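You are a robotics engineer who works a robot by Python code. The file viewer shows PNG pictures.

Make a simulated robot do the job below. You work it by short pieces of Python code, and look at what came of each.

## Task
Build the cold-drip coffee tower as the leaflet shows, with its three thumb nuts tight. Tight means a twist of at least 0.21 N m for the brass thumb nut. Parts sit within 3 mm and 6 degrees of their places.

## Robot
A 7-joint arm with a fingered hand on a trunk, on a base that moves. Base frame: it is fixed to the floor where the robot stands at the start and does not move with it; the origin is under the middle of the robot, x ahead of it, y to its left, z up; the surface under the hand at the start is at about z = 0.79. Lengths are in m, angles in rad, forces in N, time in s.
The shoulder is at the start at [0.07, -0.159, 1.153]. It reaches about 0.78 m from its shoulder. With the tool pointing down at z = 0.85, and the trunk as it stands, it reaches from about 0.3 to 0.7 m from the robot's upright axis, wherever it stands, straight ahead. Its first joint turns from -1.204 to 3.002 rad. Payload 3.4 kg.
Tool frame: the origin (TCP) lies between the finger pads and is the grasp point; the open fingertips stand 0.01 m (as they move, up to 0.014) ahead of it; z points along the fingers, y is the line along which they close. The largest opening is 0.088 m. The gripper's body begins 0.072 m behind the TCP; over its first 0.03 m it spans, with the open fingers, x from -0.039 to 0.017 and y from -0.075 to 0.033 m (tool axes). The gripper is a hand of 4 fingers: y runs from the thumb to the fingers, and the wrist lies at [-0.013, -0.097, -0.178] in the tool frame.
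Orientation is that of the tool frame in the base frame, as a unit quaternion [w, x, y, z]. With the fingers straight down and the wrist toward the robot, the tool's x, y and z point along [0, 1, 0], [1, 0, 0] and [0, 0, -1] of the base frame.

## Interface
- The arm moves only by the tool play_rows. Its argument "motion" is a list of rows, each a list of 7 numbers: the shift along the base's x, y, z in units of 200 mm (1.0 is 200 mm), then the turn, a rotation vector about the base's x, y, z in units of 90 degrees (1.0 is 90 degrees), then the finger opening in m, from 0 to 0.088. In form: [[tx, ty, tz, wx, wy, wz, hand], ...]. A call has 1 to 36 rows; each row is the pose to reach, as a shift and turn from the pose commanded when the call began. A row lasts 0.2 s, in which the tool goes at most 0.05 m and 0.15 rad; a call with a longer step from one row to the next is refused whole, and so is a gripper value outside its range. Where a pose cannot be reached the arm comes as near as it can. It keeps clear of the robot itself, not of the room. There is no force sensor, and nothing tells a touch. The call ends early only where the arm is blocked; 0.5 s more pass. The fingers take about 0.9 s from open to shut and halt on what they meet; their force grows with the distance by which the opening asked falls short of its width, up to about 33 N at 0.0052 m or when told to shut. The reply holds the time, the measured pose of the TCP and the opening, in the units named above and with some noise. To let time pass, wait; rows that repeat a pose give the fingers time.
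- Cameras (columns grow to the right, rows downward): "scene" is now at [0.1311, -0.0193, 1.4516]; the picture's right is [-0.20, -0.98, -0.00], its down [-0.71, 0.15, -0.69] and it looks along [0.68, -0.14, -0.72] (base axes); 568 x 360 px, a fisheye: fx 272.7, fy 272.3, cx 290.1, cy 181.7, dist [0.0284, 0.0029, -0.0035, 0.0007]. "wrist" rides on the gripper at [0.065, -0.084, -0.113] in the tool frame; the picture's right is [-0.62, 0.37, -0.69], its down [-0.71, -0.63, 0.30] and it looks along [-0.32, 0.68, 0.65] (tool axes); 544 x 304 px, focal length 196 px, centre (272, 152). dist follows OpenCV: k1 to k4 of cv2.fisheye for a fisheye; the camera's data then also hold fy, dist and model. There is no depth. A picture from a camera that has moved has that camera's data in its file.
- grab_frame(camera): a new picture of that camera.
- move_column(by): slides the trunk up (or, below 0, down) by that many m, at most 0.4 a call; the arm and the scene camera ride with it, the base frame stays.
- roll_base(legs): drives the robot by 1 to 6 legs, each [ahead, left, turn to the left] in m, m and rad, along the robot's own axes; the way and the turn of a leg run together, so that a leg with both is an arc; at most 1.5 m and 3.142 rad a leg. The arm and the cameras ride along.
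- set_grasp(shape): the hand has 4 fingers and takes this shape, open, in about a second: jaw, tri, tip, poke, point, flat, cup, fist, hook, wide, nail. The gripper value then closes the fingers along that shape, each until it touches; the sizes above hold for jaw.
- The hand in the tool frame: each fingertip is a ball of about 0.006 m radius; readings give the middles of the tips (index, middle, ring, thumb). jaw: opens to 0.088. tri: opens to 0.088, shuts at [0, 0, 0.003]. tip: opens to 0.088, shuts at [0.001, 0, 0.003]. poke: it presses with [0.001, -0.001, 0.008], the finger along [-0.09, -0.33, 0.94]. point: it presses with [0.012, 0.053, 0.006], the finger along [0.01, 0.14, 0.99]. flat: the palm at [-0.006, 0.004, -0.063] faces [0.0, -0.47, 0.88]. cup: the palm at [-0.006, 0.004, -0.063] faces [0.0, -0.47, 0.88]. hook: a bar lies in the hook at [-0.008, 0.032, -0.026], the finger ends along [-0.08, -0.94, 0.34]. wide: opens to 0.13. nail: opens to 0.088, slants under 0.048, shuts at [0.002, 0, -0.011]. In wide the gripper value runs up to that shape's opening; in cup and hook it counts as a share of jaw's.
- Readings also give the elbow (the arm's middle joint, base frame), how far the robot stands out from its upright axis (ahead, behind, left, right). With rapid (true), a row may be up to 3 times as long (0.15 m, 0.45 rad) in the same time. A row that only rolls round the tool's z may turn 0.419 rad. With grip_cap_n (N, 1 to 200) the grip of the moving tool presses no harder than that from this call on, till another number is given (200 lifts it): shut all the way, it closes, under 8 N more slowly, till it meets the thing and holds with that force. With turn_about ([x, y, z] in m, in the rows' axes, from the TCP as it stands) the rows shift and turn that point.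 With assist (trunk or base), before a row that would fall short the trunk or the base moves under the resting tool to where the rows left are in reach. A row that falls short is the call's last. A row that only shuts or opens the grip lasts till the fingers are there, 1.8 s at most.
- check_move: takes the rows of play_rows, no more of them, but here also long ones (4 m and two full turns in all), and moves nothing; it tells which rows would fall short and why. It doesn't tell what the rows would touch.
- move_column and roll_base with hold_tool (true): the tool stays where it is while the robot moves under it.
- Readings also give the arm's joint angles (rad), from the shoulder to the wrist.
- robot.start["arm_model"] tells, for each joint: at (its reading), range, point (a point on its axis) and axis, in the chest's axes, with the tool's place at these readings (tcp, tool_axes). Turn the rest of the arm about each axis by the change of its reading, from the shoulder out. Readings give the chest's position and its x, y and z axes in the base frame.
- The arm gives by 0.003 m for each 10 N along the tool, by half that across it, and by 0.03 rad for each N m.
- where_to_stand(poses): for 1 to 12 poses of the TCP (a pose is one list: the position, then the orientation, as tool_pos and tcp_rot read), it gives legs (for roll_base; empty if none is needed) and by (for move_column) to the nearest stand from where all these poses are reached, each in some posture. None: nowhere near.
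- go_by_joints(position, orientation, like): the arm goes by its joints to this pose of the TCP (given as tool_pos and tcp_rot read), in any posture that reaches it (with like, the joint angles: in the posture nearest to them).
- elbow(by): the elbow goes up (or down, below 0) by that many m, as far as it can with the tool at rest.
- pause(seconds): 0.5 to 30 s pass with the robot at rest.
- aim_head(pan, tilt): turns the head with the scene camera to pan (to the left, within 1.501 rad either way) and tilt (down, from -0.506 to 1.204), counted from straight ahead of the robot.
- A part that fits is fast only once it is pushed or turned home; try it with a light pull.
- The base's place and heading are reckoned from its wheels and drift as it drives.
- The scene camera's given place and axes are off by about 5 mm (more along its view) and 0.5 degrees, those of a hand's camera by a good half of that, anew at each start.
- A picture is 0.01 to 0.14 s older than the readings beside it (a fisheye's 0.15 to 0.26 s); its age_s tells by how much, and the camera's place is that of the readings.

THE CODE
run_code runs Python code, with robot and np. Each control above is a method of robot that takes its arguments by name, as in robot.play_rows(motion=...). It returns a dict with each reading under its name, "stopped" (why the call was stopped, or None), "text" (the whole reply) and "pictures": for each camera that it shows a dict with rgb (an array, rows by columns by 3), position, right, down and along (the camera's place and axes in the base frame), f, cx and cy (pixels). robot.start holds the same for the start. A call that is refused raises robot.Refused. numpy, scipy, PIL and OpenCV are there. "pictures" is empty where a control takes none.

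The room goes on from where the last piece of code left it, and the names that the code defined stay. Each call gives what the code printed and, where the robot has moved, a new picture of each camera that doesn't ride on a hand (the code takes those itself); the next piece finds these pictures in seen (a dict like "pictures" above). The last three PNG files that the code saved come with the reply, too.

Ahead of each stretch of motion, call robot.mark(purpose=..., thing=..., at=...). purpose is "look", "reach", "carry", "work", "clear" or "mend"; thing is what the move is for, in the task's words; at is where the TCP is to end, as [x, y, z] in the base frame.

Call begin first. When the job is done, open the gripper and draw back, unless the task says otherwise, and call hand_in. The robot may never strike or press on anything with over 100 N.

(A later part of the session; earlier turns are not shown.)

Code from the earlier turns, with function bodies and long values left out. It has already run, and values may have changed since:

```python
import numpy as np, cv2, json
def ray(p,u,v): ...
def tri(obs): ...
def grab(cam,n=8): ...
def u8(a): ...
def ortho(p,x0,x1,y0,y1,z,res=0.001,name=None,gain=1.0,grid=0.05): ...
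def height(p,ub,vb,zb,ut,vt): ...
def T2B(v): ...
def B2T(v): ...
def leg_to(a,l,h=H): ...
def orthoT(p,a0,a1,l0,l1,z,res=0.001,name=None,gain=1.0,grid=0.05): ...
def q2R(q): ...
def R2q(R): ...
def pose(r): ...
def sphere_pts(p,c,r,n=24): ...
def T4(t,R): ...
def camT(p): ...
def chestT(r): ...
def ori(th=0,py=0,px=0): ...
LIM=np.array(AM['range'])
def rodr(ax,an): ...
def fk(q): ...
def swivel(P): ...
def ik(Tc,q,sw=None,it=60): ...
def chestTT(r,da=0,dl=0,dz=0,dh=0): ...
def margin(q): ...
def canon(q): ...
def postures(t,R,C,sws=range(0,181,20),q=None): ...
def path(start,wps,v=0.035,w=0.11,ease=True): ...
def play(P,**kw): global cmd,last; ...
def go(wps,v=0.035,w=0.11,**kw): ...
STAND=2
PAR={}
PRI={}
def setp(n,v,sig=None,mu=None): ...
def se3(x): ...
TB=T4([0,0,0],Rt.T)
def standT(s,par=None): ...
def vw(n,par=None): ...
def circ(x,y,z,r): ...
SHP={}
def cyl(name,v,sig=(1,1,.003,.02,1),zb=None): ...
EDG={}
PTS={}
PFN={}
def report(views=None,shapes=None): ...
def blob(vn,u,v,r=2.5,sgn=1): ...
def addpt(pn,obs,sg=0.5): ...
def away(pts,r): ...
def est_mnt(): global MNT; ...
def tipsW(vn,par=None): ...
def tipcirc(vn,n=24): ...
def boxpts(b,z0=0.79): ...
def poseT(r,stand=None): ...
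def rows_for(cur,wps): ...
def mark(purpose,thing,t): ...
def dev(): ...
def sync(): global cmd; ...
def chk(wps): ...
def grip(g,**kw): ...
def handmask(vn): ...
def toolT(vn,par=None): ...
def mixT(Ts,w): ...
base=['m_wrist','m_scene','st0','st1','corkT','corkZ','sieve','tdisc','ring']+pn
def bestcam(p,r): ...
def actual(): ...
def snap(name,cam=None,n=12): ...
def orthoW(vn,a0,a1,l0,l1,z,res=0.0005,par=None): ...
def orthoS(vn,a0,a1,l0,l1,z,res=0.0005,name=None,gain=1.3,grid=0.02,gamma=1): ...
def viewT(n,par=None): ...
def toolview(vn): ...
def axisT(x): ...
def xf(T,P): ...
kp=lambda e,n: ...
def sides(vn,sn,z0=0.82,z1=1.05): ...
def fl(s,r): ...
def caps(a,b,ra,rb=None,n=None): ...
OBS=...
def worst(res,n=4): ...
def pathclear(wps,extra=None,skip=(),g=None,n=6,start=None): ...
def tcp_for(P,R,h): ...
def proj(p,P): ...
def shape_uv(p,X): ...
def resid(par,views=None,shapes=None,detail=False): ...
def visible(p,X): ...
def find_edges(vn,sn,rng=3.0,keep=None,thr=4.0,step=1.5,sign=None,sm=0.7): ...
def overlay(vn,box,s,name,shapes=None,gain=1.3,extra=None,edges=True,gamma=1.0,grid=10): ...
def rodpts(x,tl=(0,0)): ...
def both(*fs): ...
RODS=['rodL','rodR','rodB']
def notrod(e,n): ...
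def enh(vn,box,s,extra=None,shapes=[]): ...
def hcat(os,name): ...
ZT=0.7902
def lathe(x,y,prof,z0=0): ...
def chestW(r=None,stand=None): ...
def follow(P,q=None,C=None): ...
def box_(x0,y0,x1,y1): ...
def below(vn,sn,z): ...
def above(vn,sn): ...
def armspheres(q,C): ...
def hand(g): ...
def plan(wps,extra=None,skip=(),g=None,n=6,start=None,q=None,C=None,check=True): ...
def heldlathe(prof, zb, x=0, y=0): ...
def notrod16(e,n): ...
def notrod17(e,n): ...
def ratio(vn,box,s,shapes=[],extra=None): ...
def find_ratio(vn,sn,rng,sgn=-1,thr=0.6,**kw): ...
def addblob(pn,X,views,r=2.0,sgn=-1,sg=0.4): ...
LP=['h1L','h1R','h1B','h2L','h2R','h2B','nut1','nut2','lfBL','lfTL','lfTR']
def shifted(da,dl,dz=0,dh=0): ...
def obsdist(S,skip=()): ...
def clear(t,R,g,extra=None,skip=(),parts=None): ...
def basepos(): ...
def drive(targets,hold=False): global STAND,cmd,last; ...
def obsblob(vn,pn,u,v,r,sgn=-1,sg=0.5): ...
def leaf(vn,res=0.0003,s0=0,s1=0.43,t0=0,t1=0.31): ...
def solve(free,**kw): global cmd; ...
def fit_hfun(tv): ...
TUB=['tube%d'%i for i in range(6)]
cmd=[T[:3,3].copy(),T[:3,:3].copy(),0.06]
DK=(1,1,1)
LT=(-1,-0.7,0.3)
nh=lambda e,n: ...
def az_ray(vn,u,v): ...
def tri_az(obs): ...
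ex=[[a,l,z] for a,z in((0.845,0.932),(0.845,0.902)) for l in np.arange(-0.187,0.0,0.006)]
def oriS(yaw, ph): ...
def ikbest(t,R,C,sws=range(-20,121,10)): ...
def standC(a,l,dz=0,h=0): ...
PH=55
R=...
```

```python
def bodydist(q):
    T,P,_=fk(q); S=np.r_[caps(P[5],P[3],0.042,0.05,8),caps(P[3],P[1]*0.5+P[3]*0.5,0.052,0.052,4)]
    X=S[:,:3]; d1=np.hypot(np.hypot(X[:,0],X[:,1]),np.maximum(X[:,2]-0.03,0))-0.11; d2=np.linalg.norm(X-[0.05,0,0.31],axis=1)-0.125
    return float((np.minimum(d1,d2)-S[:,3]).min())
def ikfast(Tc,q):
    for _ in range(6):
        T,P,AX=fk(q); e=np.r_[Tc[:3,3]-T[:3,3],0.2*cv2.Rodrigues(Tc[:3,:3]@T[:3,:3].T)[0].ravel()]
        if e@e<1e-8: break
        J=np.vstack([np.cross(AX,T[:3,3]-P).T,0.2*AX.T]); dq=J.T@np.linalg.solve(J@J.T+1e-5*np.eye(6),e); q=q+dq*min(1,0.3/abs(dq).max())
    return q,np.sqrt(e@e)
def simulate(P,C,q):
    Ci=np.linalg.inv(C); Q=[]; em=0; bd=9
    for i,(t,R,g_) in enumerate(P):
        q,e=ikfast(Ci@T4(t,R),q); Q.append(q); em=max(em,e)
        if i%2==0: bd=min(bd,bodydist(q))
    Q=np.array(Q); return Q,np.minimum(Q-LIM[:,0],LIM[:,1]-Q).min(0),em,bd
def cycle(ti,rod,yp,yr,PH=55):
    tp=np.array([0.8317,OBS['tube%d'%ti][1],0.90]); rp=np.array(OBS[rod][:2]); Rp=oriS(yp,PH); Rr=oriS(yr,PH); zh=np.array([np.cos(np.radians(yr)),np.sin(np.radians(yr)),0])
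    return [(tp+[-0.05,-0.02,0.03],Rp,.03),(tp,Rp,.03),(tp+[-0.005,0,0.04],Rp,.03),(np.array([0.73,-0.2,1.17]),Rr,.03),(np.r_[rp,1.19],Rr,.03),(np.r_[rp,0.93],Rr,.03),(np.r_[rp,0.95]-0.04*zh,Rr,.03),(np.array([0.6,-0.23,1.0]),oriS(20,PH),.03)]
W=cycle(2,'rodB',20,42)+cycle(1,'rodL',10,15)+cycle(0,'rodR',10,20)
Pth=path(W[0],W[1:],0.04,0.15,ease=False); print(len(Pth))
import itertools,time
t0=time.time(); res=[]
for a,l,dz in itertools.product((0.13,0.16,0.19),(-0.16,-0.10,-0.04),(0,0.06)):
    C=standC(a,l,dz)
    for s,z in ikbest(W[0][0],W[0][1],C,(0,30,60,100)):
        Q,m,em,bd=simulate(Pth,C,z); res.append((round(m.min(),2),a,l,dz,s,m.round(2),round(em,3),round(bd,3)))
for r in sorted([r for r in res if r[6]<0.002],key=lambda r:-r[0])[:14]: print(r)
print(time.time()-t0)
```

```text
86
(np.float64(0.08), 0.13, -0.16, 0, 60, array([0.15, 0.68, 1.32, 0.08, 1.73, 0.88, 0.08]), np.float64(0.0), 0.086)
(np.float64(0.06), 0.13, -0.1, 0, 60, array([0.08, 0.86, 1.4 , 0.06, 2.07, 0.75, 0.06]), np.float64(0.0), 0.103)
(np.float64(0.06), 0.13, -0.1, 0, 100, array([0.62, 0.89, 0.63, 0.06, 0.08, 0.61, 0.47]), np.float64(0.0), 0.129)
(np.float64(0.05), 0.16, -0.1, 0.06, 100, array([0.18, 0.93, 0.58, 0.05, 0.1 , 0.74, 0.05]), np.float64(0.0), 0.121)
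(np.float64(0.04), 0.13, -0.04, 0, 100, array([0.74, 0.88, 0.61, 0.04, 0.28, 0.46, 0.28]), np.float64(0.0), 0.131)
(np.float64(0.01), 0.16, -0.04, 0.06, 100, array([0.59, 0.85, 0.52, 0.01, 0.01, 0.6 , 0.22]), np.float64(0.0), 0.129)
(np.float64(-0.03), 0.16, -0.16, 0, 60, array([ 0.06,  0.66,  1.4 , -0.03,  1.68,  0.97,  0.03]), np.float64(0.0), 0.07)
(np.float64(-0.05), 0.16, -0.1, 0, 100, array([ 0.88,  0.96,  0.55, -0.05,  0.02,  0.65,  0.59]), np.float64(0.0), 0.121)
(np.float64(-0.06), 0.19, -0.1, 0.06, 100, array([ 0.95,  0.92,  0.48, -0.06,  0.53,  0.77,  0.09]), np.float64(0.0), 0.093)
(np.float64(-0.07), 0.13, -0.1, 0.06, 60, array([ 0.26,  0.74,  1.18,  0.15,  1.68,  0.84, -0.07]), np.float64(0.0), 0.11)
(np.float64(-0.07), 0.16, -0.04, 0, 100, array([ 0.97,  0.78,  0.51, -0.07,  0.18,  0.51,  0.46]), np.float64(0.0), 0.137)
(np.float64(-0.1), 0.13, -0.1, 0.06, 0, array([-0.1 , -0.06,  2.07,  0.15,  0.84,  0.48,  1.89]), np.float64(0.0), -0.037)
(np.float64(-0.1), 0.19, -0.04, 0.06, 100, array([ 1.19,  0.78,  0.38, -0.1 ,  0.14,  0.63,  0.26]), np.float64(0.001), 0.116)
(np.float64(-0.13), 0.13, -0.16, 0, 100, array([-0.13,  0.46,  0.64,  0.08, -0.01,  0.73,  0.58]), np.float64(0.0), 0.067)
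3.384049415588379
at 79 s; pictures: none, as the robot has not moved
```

```python
W=cycle(2,'rodB',15,42)+cycle(1,'rodL',10,24)+cycle(0,'rodR',10,30)
Pth=path(W[0],W[1:],0.04,0.15,ease=False); res=[]
for a,l,dz,h in itertools.product((0.11,0.13,0.15),(-0.2,-0.14,-0.08,-0.02),(-0.06,0,0.05),(-0.3,0,0.3)):
    C=standC(a,l,dz,h)
    for s,z in ikbest(W[0][0],W[0][1],C,(30,45,60,90,110)):
        if margin(z)<0.1: continue
        Q,m,em,bd=simulate(Pth,C,z); res.append((float(round(m.min(),2)),a,l,dz,h,s,m.round(2),float(round(em,3)),round(bd,3),z.round(1)))
for r in sorted([r for r in res if r[7]<0.002],key=lambda r:-r[0])[:16]: print(r)
```

```text
(0.28, 0.11, -0.14, 0.05, 0, 110, array([1.26, 0.61, 0.45, 0.28, 0.55, 0.65, 0.56]), 0.0, 0.109, array([1. , 0.6, 2. , 1.1, 2.1, 0.7, 0.8]))
(0.26, 0.15, -0.14, 0, -0.3, 110, array([1.16, 0.32, 0.51, 0.26, 0.54, 0.6 , 0.45]), 0.0, 0.089, array([1.2, 0.3, 1.9, 1.1, 2. , 0.7, 1. ]))
(0.25, 0.11, -0.2, 0, 0, 110, array([1.17, 0.53, 0.44, 0.25, 0.67, 0.67, 0.33]), 0.0, 0.106, array([1.1, 0.6, 2. , 1.2, 1.9, 0.7, 1.1]))
(0.23, 0.15, -0.14, -0.06, -0.3, 110, array([1.1 , 0.38, 0.45, 0.23, 0.58, 0.48, 0.44]), 0.0, 0.094, array([1.3, 0.4, 1.9, 1.2, 2. , 0.8, 1.1]))
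(0.23, 0.15, -0.08, 0, -0.3, 110, array([1.22, 0.45, 0.51, 0.23, 0.48, 0.48, 0.74]), 0.0, 0.1, array([1.2, 0.4, 1.9, 1. , 2.1, 0.8, 0.8]))
(0.22, 0.11, -0.14, 0, 0, 110, array([1.26, 0.7 , 0.42, 0.22, 0.63, 0.57, 0.55]), 0.0, 0.117, array([1.1, 0.7, 2.1, 1.2, 2. , 0.7, 1. ]))
(0.22, 0.15, -0.14, -0.06, -0.3, 60, array([0.31, 0.32, 1.43, 0.23, 2.63, 0.62, 0.22]), 0.0, 0.081, array([ 1.8,  0.3,  1. ,  1.2,  0.1, -0.5, -2.7]))
(0.21, 0.11, -0.2, -0.06, 0, 60, array([0.26, 0.55, 1.45, 0.21, 2.35, 0.76, 0.29]), 0.0, 0.088, array([ 1.8,  0.6,  0.9,  1.3,  0.1, -0.4, -2.6]))
(0.21, 0.11, -0.2, -0.06, 0, 110, array([1.14, 0.59, 0.4 , 0.21, 0.73, 0.56, 0.34]), 0.0, 0.111, array([1.2, 0.6, 2. , 1.3, 1.8, 0.7, 1.3]))
(0.21, 0.13, -0.14, 0.05, 0, 110, array([1.29, 0.73, 0.41, 0.21, 0.59, 0.68, 0.52]), 0.0, 0.115, array([1. , 0.7, 2.1, 1.2, 2. , 0.7, 0.9]))
(0.2, 0.13, -0.02, 0.05, 0, 110, array([1.5 , 0.83, 0.3 , 0.2 , 0.22, 0.42, 1.04]), 0.0, 0.124, array([0.9, 0.8, 2.2, 1. , 2.2, 0.9, 0.6]))
(0.2, 0.15, -0.2, -0.06, -0.3, 110, array([1.04, 0.2 , 0.43, 0.25, 0.62, 0.57, 0.23]), 0.0, 0.078, array([1.3, 0.3, 1.9, 1.2, 1.8, 0.7, 1.3]))
(0.19, 0.11, -0.08, 0, 0, 110, array([1.34, 0.82, 0.39, 0.19, 0.53, 0.45, 0.83]), 0.0, 0.123, array([1.1, 0.7, 2.1, 1.1, 2.1, 0.9, 0.8]))
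(0.19, 0.13, -0.08, 0.05, 0, 110, array([1.38, 0.86, 0.36, 0.19, 0.45, 0.56, 0.79]), 0.0, 0.121, array([0.9, 0.7, 2.2, 1.1, 2.1, 0.8, 0.7]))
(0.19, 0.15, -0.08, -0.06, -0.3, 110, array([1.15, 0.48, 0.46, 0.19, 0.54, 0.35, 0.72]), 0.0, 0.104, array([1.3, 0.4, 1.9, 1.1, 2.1, 0.9, 1. ]))
(0.18, 0.11, -0.14, -0.06, 0, 60, array([0.24, 0.71, 1.48, 0.18, 2.32, 0.64, 0.22]), 0.0, 0.103, array([ 1.8,  0.7,  0.9,  1.2,  0.1, -0.5, -2.7]))
at 79 s; pictures: none, as the robot has not moved
```

```python
C=standC(0.11,-0.14,0.05,0)
for s,z in ikbest(W[0][0],W[0][1],C,(80,90,100,110)):
    for zz in canon(z)[:2]:
        Q,m,em,bd=simulate(Pth,C,zz); print(s,zz.round(2),m.round(2),Q.min(0).round(1),Q.max(0).round(1))
def run(wps,v=0.035,w=0.11,extra=None,skip=(),g=None,minc=0.002,**kw):
    """plan, check, and go only if all is in reach"""
    plan(wps,extra,skip,g,check=False); r=chk(wps)
    if r!='every row is in reach': print('NOT RUN:',r); return False
    ok=go(wps,v,w,**kw); dev(); return ok
mark('clear','funnel',[0.487,-0.10,0.95])
run([([0.487,-0.10,0.95],ori(-26),0.05)])
mark('reach','dark spacer',[0.8317,-0.2096,0.90])
drive([(0.11,-0.14,0.0)])
last=robot.move_column(by=0.05); T=actual(); cmd=[T[:3,3].copy(),T[:3,:3].copy(),cmd[2]]
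print(last['text'])
```

```text
80 [ 1.34  0.65  1.4   1.06 -0.34 -0.55 -2.66] [0.05 0.36 0.97 0.28 0.78 0.82 0.25] [ 1.2 -0.   0.   0.4 -2.1 -1.2 -2.7] [ 2.9  1.2  1.6  2.2 -0.3  1.1  0.1]
80 [1.34 0.65 1.4  1.06 2.8  0.55 0.49] [ 0.05  0.36  0.97  0.28  0.02  0.82 -0.23] [ 1.2 -0.   0.   0.4  1.1 -1.1  0.4] [2.9 1.2 1.6 2.2 2.8 1.2 3.2]
90 [ 1.23  0.66  1.62  1.06 -0.61 -0.59 -2.51] [0.13 0.46 0.76 0.28 0.1  0.77 0.31] [ 1.2  0.1  0.3  0.4 -2.8 -1.2 -2.7] [ 2.8  1.2  1.8  2.2 -0.6  1.   0.2]
90 [1.23 0.66 1.62 1.06 2.53 0.59 0.63] [ 0.13  0.46  0.76  0.28  0.28  0.77 -0.38] [ 1.2  0.1  0.3  0.4  0.4 -1.   0.5] [2.8 1.2 1.8 2.2 2.6 1.2 3.4]
100 [ 1.12  0.64  1.84  1.06 -0.86 -0.64 -2.4 ] [0.09 0.41 0.61 0.28 0.25 0.72 0.36] [ 1.1  0.   0.2  0.4 -2.6 -1.3 -2.6] [ 2.9  1.2  2.   2.2 -0.8  1.   0.2]
100 [1.12 0.64 1.84 1.06 2.29 0.64 0.74] [ 0.09  0.41  0.61  0.28  0.5   0.72 -0.3 ] [ 1.1  0.   0.2  0.4  0.5 -1.   0.5] [2.9 1.2 2.  2.2 2.4 1.3 3.3]
110 [1.01 0.61 2.05 1.06 2.07 0.71 0.82] [1.26 0.61 0.45 0.28 0.55 0.65 0.56] [0.9 0.2 1.3 0.4 0.6 0.2 0.5] [1.7 1.3 2.1 2.2 2.3 1.4 2.4]
110 [ 1.01  0.61  2.05  1.06 -1.07 -0.71 -2.32] [1.26 0.61 0.45 0.28 0.36 0.65 0.39] [ 0.9  0.2  1.3  0.4 -2.5 -1.4 -2.6] [ 1.7  1.3  2.1  2.2 -0.8 -0.2 -0.7]
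[('fing/rodR', 13.6), ('palm/rodR', 21.9), ('fing/car', 22.5), ('palm/rodL', 42.0), ('fing/rodL', 46.1), ('thumb/rodL', 48.0)] | margin [ 1.02  0.69  1.35  0.85  1.4   1.04 -0.  ] | q [ 1.95  1.87  1.22  1.66  1.28  0.97 -2.83] sw 95 | 
t 80.2 pos [ 0.4879 -0.1003  0.9511] err mm [ 0.9 -0.3  1.1] mrad [ 1. -4.  1.] open 0.0505 stopped None
  actual [ 0.4872 -0.0999  0.9506] dev mm [0.2 0.1 0.6] mrad [ 2.2 -4.   1.3]
t 83.6 stopped None base (array([ 0.11482754, -0.14118475]), np.float64(-0.007112182047554452)) tool [ 0.5064 -0.6926  0.9512]
time: 84.9
tool_pos: [0.257, -0.8167, 1.002]
tcp_rot: [0.0, 0.922, 0.387, 0.002]
opening: 0.0521
shape: wide
fingertips: [[0.0055, 0.0309, 0.0026], [-0.0093, 0.0305, 0.0034], [-0.023, 0.0313, 0.0006], [0.0, -0.0321, 0.0031]]
joint angles: [1.951, 1.88, 1.222, 1.679, 1.271, 0.976, -2.824]
elbow: [-0.0621, -0.5884, 1.1744]
trunk travel left (down, up): [-0.829, 0.011]
robot x, y, heading: [0.0632, -0.1676, -0.333]
stands out: [0.445, 0.239, 0.248, 0.599]
chest position: [0.0602, -0.1732, 1.2055]
chest axes: [[0.946, -0.3241, 0.0001], [0.3241, 0.946, 0.0022], [-0.0008, -0.002, 1.0]]
head pan, tilt: [-0.206, 0.808]
at 85 s; pictures: scene
```

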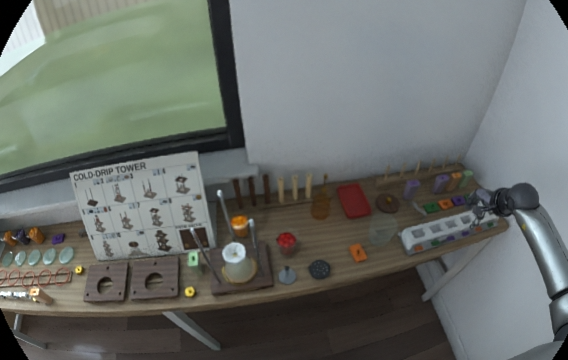

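```python
snap('S30'); snap('W30')
def reg_scene(v,rngs=(2.5,1.3),extra=[]):
    for rng in rngs:
        if 'sieve' in ONB: find_edges(v,'sieve',rng,sign=(1,0.7,0.3))
        if 'tdisc' in ONB: find_edges(v,'tdisc',rng,sign=(0.3,-0.3,-1),keep=away([proj(vw(v),np.array([0.561,-0.221,0.845]))],5))
        for pn_ in ONB:
            if pn_ in PAR and pn_ not in SHP:
                u=proj(vw(v),PAR[pn_]); sg=-1; b=blob(v,*u,3,sg) if rng>2 else u; PTS[v,pn_]=(blob(v,*b,1.8,sg),0.5)
        for n in TUB:
            if n in ONB: find_edges(v,n,rng*0.8,sign=DK if int(n[-1])<3 else LT,thr=6)
        solve(['st%d'%STAND],views=[v]+extra,show=rng<2)
    report(views=[v])
ONB=['sieve','tdisc','h1L','h1R','h1B','h2R','h2B','nut1']+TUB
reg_scene('S30')
overlay('S30',(120,160,420,310),6,'s.png',shapes=['ring','sieve','tdisc','fun3T']+RODS+TUB,extra=[PAR[k] for k in LP],gain=1.3)
overlay('W30',(0,0,400,304),4,'w.png',shapes=[],gain=1.3,grid=20)
OBS['mold']=(0.53,0.625,-1.0,-0.585,0.78,0.86)
C=chestW(); q0=np.array(last['joint angles']); Ppre=np.array([0.765,-0.235,0.955]); Rp=oriS(15,55)
def jpath(q0,q1,C,g_=0.05,skip=(),extra=None):
    res={}; ts=[]
    for s in np.linspace(0,1,25):
        q=q0+(q1-q0)*s; T=C@fk(q)[0]; ts.append(T[:3,3]); r=clear(T[:3,3],T[:3,:3],g_,extra,skip); r.update({('arm',o):v for o,v in obsdist(armspheres(q,C),skip).items()})
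        for k,v in r.items(): res[k]=min(res.get(k,9),v)
    print(worst(res,5),np.round(ts[::4],2).tolist())
for s,z in ikbest(Ppre,Rp,C,(110,)):
    for zz in canon(z)[:2]: print(zz.round(2)); jpath(q0,zz,C)
```

```text
st4 [-0.0045  0.001  -0.0017] sd [0.2 0.2 0.8]
cost 74 n 319
('S30', 'sieve') 43 mean -0.07 mad 0.23; ('S30', 'tdisc') 27 mean -0.02 mad 0.06; ('S30', 'tube0') 41 mean -0.07 mad 0.13; ('S30', 'tube1') 45 mean -0.09 mad 0.13; ('S30', 'tube2') 43 mean 0.03 mad 0.15; ('S30', 'tube3') 35 mean -0.09 mad 0.11; ('S30', 'tube4') 36 mean -0.10 mad 0.29; ('S30', 'tube5') 34 mean -0.07 mad 0.18; ('S30', 'h1L') 2 [-0.1 -0.1]; ('S30', 'h1R') 2 [-0.6  0.2]; ('S30', 'h1B') 2 [-0.   0.4]; ('S30', 'h2R') 2 [-0.   0.1]; ('S30', 'h2B') 2 [0.3 0.4]; ('S30', 'nut1') 2 [0.7 0.3]; 
[1.   0.69 2.07 1.21 1.99 0.71 0.95]
[('fing/tube2', 66.8), ('thumb/tube3', 68.3), ('thumb/tube2', 71.4), ('thumb/tube4', 75.3), ('fing/tube1', 75.5)] [[0.5, -0.69, 1.0], [0.58, -0.64, 1.04], [0.66, -0.57, 1.06], [0.72, -0.49, 1.06], [0.76, -0.41, 1.04], [0.78, -0.33, 1.0], [0.76, -0.24, 0.96]]
[ 1.    0.69  2.07  1.21 -1.15 -0.71 -2.19]
[('fing/wall', 50.1), ('fing/tube2', 66.7), ('thumb/wall', 67.8), ('thumb/tube3', 68.2), ('thumb/tube2', 71.5)] [[0.5, -0.69, 1.0], [0.6, -0.72, 1.08], [0.7, -0.67, 1.14], [0.77, -0.55, 1.16], [0.81, -0.43, 1.12], [0.8, -0.31, 1.05], [0.77, -0.24, 0.95]]
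at 85 s; pictures: s.png, w.png
```

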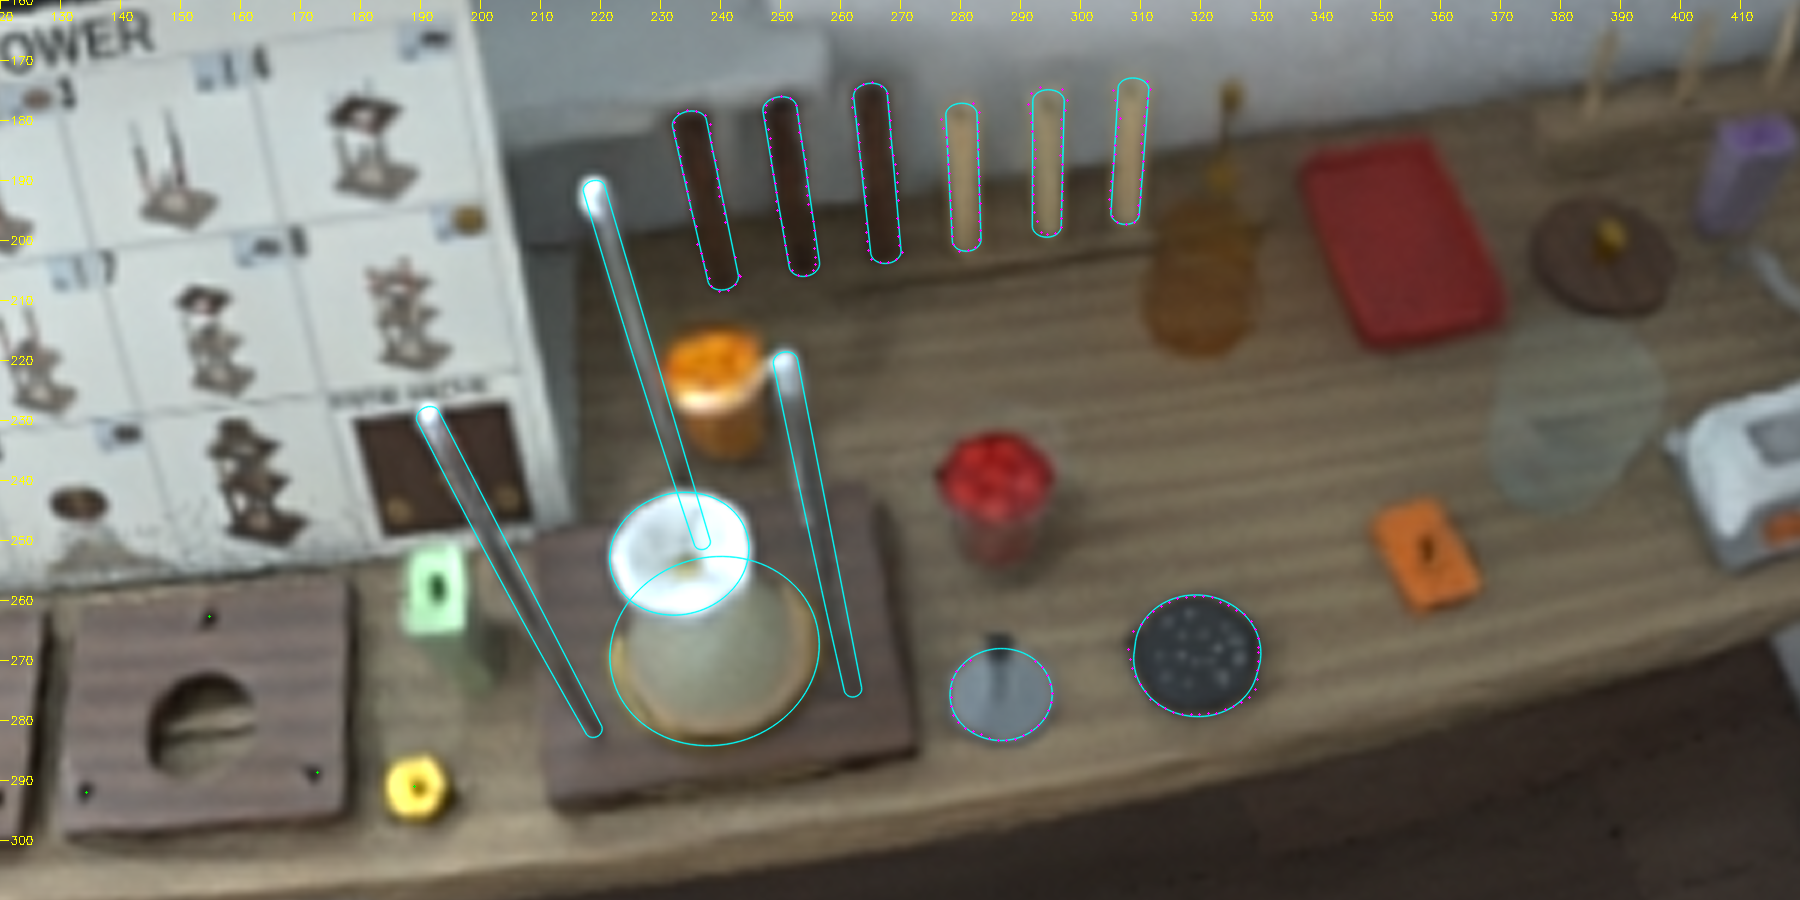

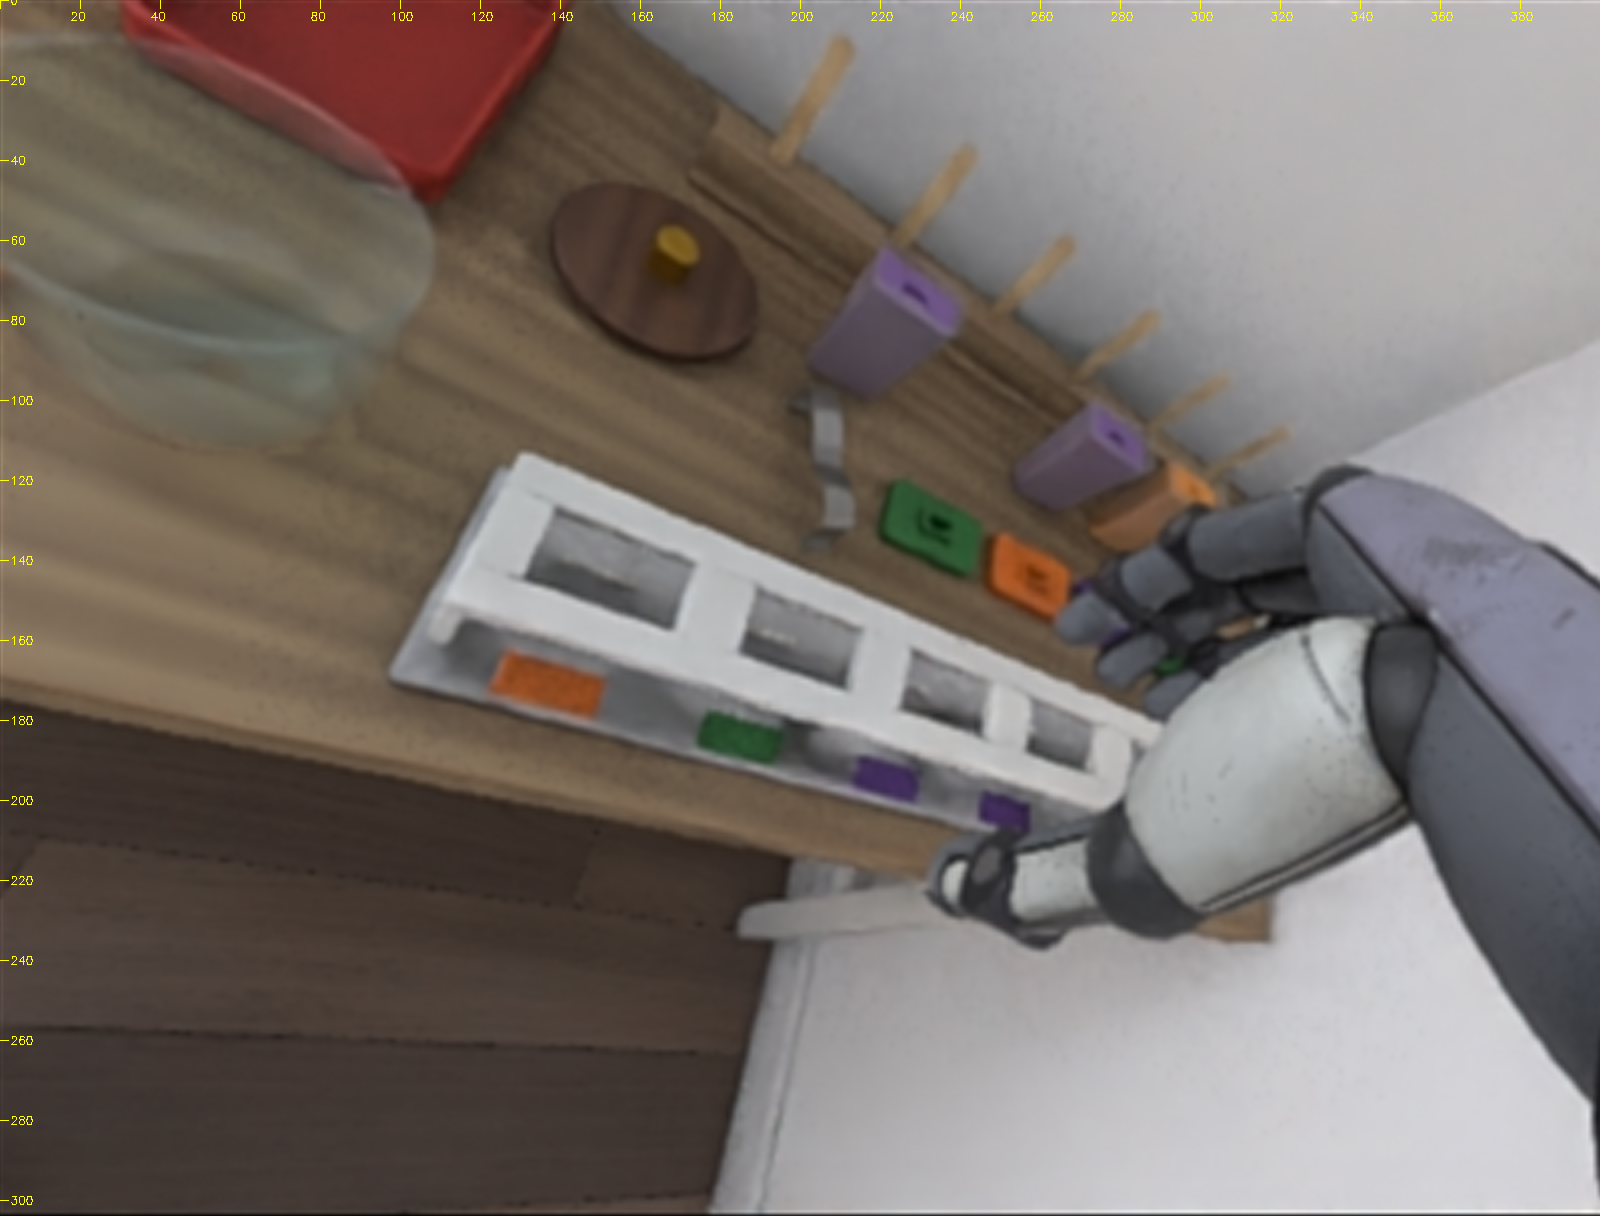

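```python
def gojoints(t,R,like):
    global last,cmd
    Tb=np.linalg.inv(standT(STAND)@TB)@T4(t,R)
    last=robot.go_by_joints(position=[float(x) for x in Tb[:3,3]],orientation=R2q(Tb[:3,:3]),like=[float(x) for x in like])
    cmd=[np.array(t,float),R.copy(),cmd[2]]; print('t',last['time'],last['stopped'],last['joint angles']); dev()
Ppre=np.array([0.745,-0.245,0.955]); Rp=oriS(15,55)
s,z=ikbest(Ppre,Rp,C,(110,))[0]; zz=[y for y in canon(z)[:2] if y[5]<0][0]; print(zz.round(2)); jpath(q0,zz,C)
gojoints(Ppre,Rp,zz)
last=robot.set_grasp(shape='tri'); cmd[2]=0.088; print(last['fingertips'],last['opening'])
snap('W31'); snap('S31')
overlay('W31',(0,0,420,304),4.5,'w.png',shapes=TUB,gain=1.3,grid=20,extra=tipcirc('W31'));
```

```text
[ 0.94  0.76  2.12  1.33 -1.2  -0.7  -2.14]
[('fing/wall', 66.5), ('fing/tube2', 83.2), ('thumb/tube3', 83.9), ('thumb/tube4', 85.6), ('thumb/wall', 86.0)] [[0.5, -0.69, 1.0], [0.59, -0.72, 1.08], [0.69, -0.66, 1.14], [0.76, -0.55, 1.15], [0.79, -0.42, 1.12], [0.78, -0.31, 1.05], [0.74, -0.24, 0.96]]
t 88.1 None [0.984, 0.784, 2.037, 1.337, -1.124, -0.658, -2.169]
  actual [ 0.747  -0.2443  0.955 ] dev mm [ 2.   0.7 -0. ] mrad [ 1.   0.7 -0.4]
[[0.007, 0.0494, 0.0018], [-0.0069, 0.0501, 0.0042], [-0.0211, -0.006, -0.0439], [0.0004, -0.0488, 0.0011]] 0.082
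at 89 s; pictures: scene, w.png
```

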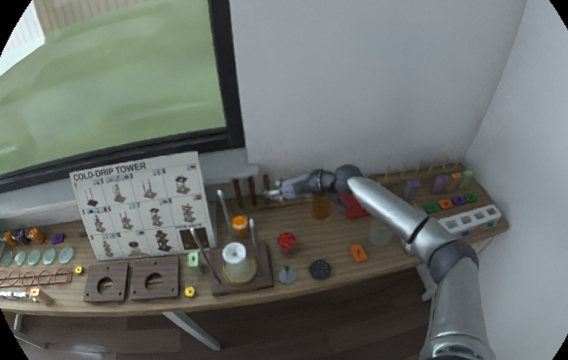

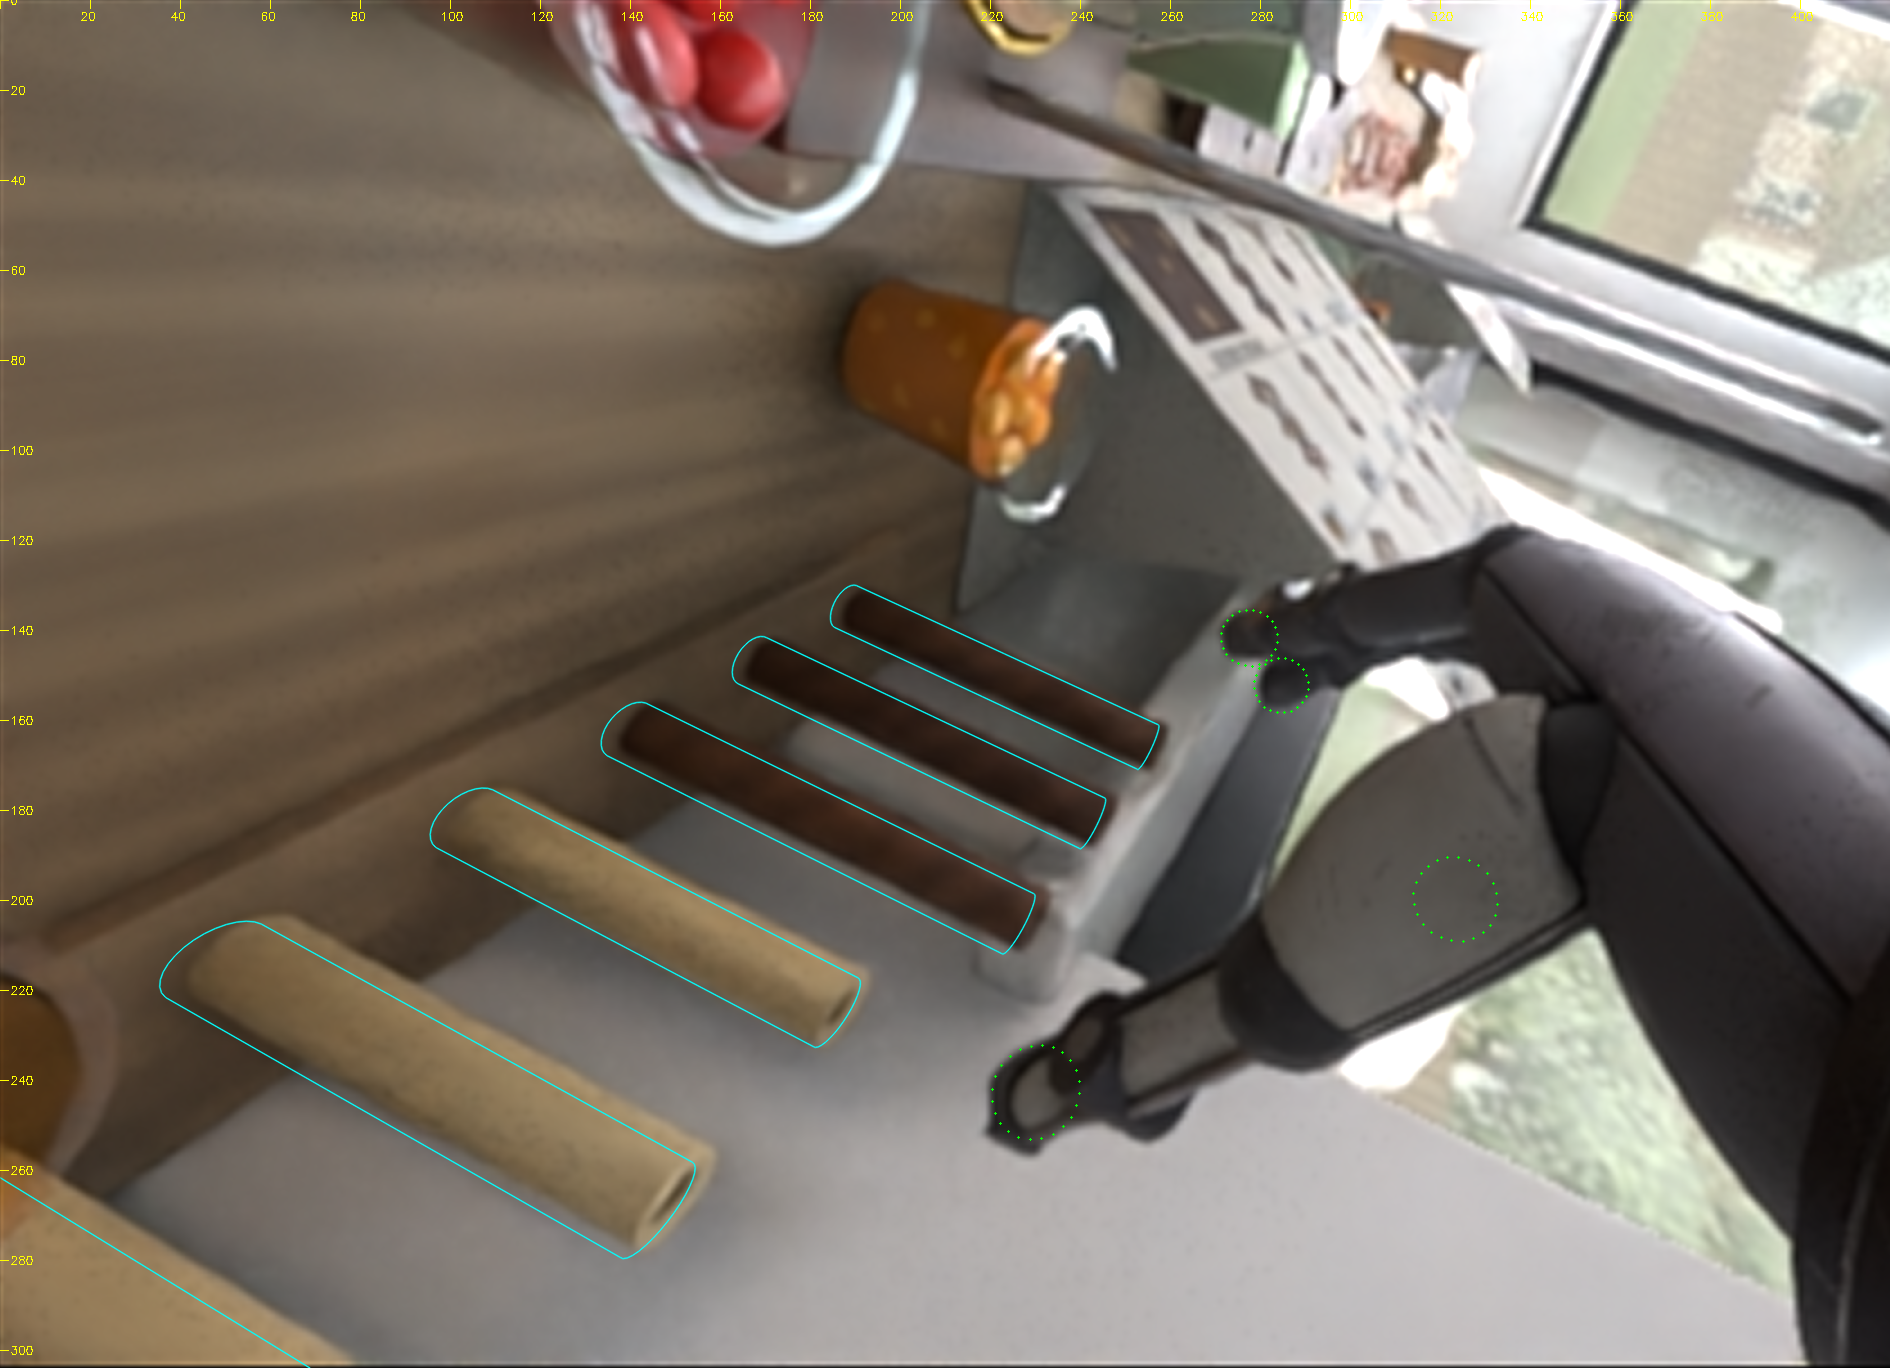

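```python
setp('n_W31',[0]*6,[.002]*3+[.004]*3)
for rng in(4,2,1.2):
    for i in range(5): find_edges('W31',TUB[i],rng,sign=DK if i<3 else LT,thr=4)
    solve(['n_W31'],views=['W31'],shapes=TUB[:3],show=False)
print(PAR['n_W31'].round(4))
PRI['n_W31']=(np.zeros(6),np.array([.0004]*3+[.0012]*3))
for i in(3,4,5): PRI[TUB[i]][0][4]=0.0085; PRI[TUB[i]][1][4]=0.0002
STATIC=lambda: [s for s in list(SHP)+list(PAR)+list(PFN) if not s.startswith(('hc','hfun','car2','cork3','fun3','hT','hs'))]
def fullBA(show,nfev=4,more=[]):
    used={k[0] for k in list(EDG)+list(PTS) if k[0][0]!='T'}
    solve(base+LP+TUB+['fun2','car','st3']+['st%d'%i for i in range(4,STAND+1)]+more+['n_'+v for v in used],shapes=STATIC(),show=show,nfev=nfev)
t0=time.time(); fullBA(['m_wrist','m_scene','st3','st4','ring','n_W31','n_S30','sieve']+TUB); print(time.time()-t0)
Tt=toolT('W31'); guess=np.array([[-0.022,0.007,-0.027],[-0.0211,-0.006,-0.0439],[-0.023,0.024,-0.06]])
hcat([overlay('S31',(255,165,325,215),14,None,shapes=[],gain=1.2,extra=np.r_[xf(Tt,guess),tipsW('W31')]),overlay('W31',(120,120,270,240),6,None,shapes=TUB,gain=1.4)],'s.png')
```

```text
[-0.0039  0.0019 -0.0036  0.0068  0.0019  0.0008]
m_wrist [ 0.0005  0.0015 -0.0044 -0.0046 -0.0017  0.0004] sd [0.2 0.3 0.3 0.9 0.7 0.7]
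m_scene [-0.0006 -0.0033  0.0101  0.0019 -0.001  -0.0004] sd [1.  1.3 0.6 1.8 1.1 0.9]
sieve [ 0.5566 -0.3115  0.793   0.8034  0.0294] sd [0.2 0.2 0.4 0.4 0.1]
ring [ 0.5983 -0.0918  0.8131  0.049 ] sd [0.2 0.2 0.3 0.1]
tube0 [ 0.8316 -0.1174  0.7969  0.9204  0.0086] sd [0.4 0.3 0.5 0.4 0.1]
tube1 [ 0.8319 -0.1632  0.7967  0.9208  0.0085] sd [0.4 0.3 0.5 0.4 0.1]
tube2 [ 0.8315 -0.2092  0.7968  0.9207  0.0085] sd [0.3 0.2 0.5 0.4 0.1]
tube3 [ 0.8297 -0.2544  0.798   0.8988  0.0079] sd [0.5 0.3 0.5 0.6 0.1]
tube4 [ 0.8304 -0.3007  0.7975  0.8982  0.0081] sd [0.5 0.3 0.6 0.4 0.1]
tube5 [ 0.8279 -0.3456  0.8     0.8995  0.0081] sd [0.4 0.3 0.7 0.5 0.1]
st3 [ 0.001  -0.0027  0.0004] sd [0.5 0.4 1.1]
st4 [-0.0052 -0.002  -0.0016] sd [0.6 0.6 1.5]
n_W31 [-0.0007 -0.0002 -0.0003  0.0011 -0.002   0.0004] sd [0.3 0.4 0.4 1.1 1.  1. ]
n_S30 [-0.0003 -0.0001 -0.     -0.0001 -0.0023  0.0003] sd [0.4 0.4 0.4 0.8 0.8 1.1]
cost 1271 n 8021
26.14512014389038
at 89 s; pictures: s.png
```

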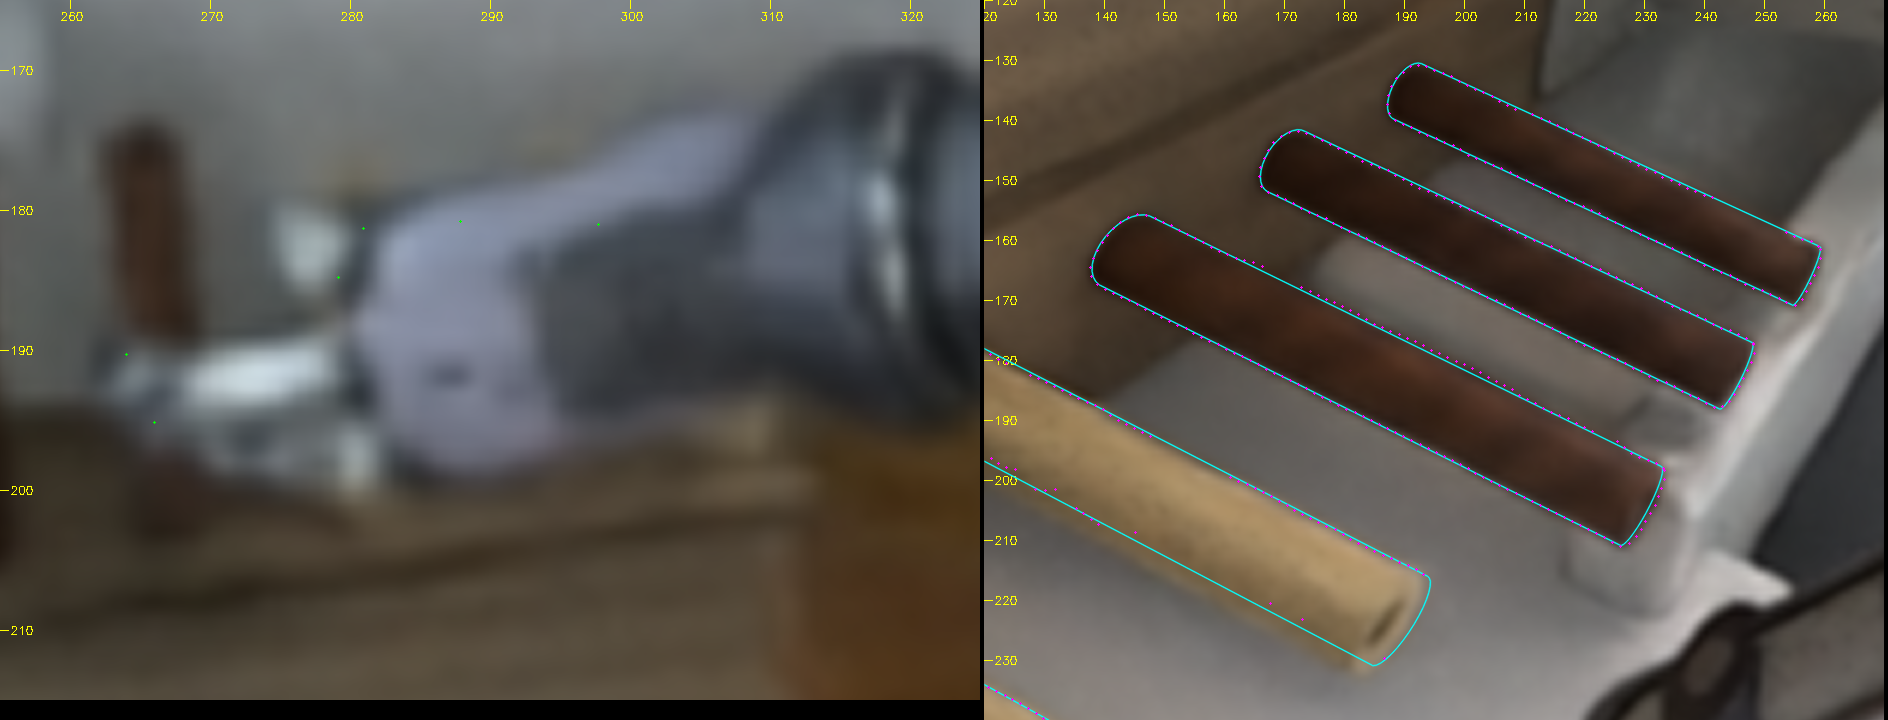

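```python
for k in [k for k in EDG if k[1] in TUB[3:]]: EDG.pop(k)
for i in(3,4,5): PAR[TUB[i]][:]=[0.8316,-0.1174-0.0459*i,0.7968,0.8975,0.0085]; PRI[TUB[i]]=(PAR[TUB[i]].copy(),np.array([.001,.001,.001,.002,.0001]))
SHAPE='tri'
_hand2=hand
def hand(g):
    o=_hand2(g)
    if SHAPE in('tri','tip','nail'):
        y=g/2+0.006; f=[]
        for x in(0.007,-0.007):
            pip=[x,0.028+0.45*y,-0.028+0.05*(0.088-g)]; f+=[caps([x,y,0.003],pip,0.006,0.008),caps(pip,[x,0.024,-0.060],0.008,0.009)]
        f+=[caps([-0.023,0.024,-0.06],[-0.022,0.012,-0.026],0.009,0.008),caps([-0.022,0.012,-0.026],[-0.021,-0.007,-0.03],0.008,0.007)]
        o['fing']=np.concatenate(f)
    return o
PH=72; HT=np.array([0,0,0.001])
W=cycle(2,'rodB',15,45,PH)+cycle(1,'rodL',10,26,PH)+cycle(0,'rodR',10,32,PH)
C=chestW(); Q,m,em,bd=simulate(path(cmd,W,0.04,0.15,ease=False),C,np.array(last['joint angles'])); print(m.round(2),em,bd,Q.min(0).round(1),Q.max(0).round(1))
for i in(2,1,0):
    for yaw in(0,10,20,30): print(i,yaw,worst(clear(tcp_for([0.8316,PAR[TUB[i]][1],0.902],oriS(yaw,PH),HT),oriS(yaw,PH),0.03,skip=TUB[i:3]),3))
for n in RODS:
    for yaw in(20,30,40,50,60): print(n,yaw,worst(clear(np.r_[OBS[n][:2],0.925],oriS(yaw,PH),0.03,skip=[n]),3))
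```

```text
[ 0.46  0.63  0.21  0.28  0.03  0.75 -0.04] 9.169900485626202e-05 0.09938939994033236 [ 0.5  0.2  0.7  0.5 -2.8 -1.3 -3. ] [ 2.5  1.3  2.4  2.2 -0.9  0.8  0. ]
2 0 [('fing/tube1', 3.3), ('fing/sill', 5.3), ('thumb/tube3', 10.5)]
2 10 [('cam/cup', 6.0), ('fing/tube1', 7.3), ('fing/sill', 9.0)]
2 20 [('cam/cup', -12.7), ('thumb/tube3', 8.4), ('fing/tube1', 10.1)]
2 30 [('cam/cup', -12.7), ('thumb/tube3', 6.6), ('fing/tube1', 11.8)]
1 0 [('fing/tube0', 3.2), ('cam/berry', 4.8), ('fing/sill', 5.3)]
1 10 [('thumb/sill', 3.8), ('fing/tube0', 7.2), ('fing/sill', 9.0)]
1 20 [('thumb/sill', 0.3), ('fing/tube0', 10.0), ('fing/sill', 12.8)]
1 30 [('thumb/sill', -2.9), ('cam/cup', 6.5), ('fing/tube0', 11.6)]
0 0 [('fing/sill', 5.3), ('cam/berry', 7.3), ('thumb/sill', 7.4)]
0 10 [('thumb/sill', 3.8), ('fing/sill', 9.0), ('cam/berry', 18.4)]
0 20 [('thumb/sill', 0.3), ('fing/sill', 12.8), ('thumb/wall', 33.3)]
0 30 [('thumb/sill', -2.9), ('fing/sill', 16.4), ('thumb/wall', 30.1)]
rodL 20 [('thumb/car', 17.9), ('fing/car', 52.9), ('wrist/rodR', 53.5)]
rodL 30 [('thumb/car', 18.1), ('wrist/rodR', 33.6), ('palm/rodR', 47.8)]
rodL 40 [('wrist/rodR', 13.0), ('thumb/car', 18.6), ('palm/rodR', 30.3)]
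rodL 50 [('wrist/rodR', -7.9), ('palm/rodR', 13.5), ('thumb/car', 18.7)]
rodL 60 [('wrist/rodR', -28.8), ('palm/rodR', -3.4), ('cam/rodR', 0.8)]
rodR 20 [('fing/car', 21.0), ('thumb/car', 48.6), ('thumb/tamper', 76.0)]
rodR 30 [('fing/car', 24.0), ('thumb/car', 46.2), ('thumb/berry', 75.5)]
rodR 40 [('fing/car', 27.3), ('thumb/car', 43.5), ('thumb/tamper', 75.2)]
rodR 50 [('fing/car', 30.7), ('thumb/car', 40.6), ('thumb/tamper', 74.9)]
rodR 60 [('fing/car', 34.1), ('thumb/car', 37.5), ('cam/berry', 57.7)]
rodB 20 [('palm/rodR', -11.9), ('wrist/rodR', -9.9), ('fing/car', 13.5)]
rodB 30 [('palm/rodR', 1.7), ('wrist/rodR', 8.1), ('fing/car', 11.7)]
rodB 40 [('fing/car', 10.5), ('palm/rodR', 12.8), ('cam/berry', 13.0)]
rodB 50 [('fing/car', 9.7), ('cam/berry', 13.0), ('palm/rodR', 21.3)]
rodB 60 [('fing/car', 9.2), ('cam/berry', 13.0), ('palm/rodR', 26.6)]
at 89 s; pictures: none, as the robot has not moved
```

```python
setp('cup',[0.752,-0.366,0.021,0.026,0.012,0.0315,0.036,0.027,0.072],[1,1,.004,.003,.005,.003,.01,.003,.01])
SHP['cupB']=(['cup'],lambda par:(lambda c:lathe(c[0],c[1],[(c[2],0),(c[3],c[4]),(c[3],0.035)],ZT))(par['cup']))
SHP['cupF']=(['cup'],lambda par:(lambda c:lathe(c[0],c[1],[(c[5],c[6]),(c[5],c[6]+0.003)],ZT))(par['cup']))
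SHP['cupR']=(['cup'],lambda par:(lambda c:lathe(c[0],c[1],[(c[7],c[8])],ZT))(par['cup']))
CUP=['cupB','cupF','cupR']
B=[('W3',(200,98,270,160),9),('W4',(220,88,300,165),8),('W7',(235,60,335,150),6.5)]
hcat([enh(v,b,s) for v,b,s in B],'c.png'); hcat([enh(v,b,s,shapes=CUP) for v,b,s in B],'c2.png')
hcat([enh('W10',(250,50,350,140),6.5,shapes=[]),enh('W14',(245,250,345,304),6.5,shapes=CUP),enh('S30',(303,185,337,225),14,shapes=CUP)],'c3.png')
```

```text
at 89 s; pictures: c.png, c2.png, c3.png
```

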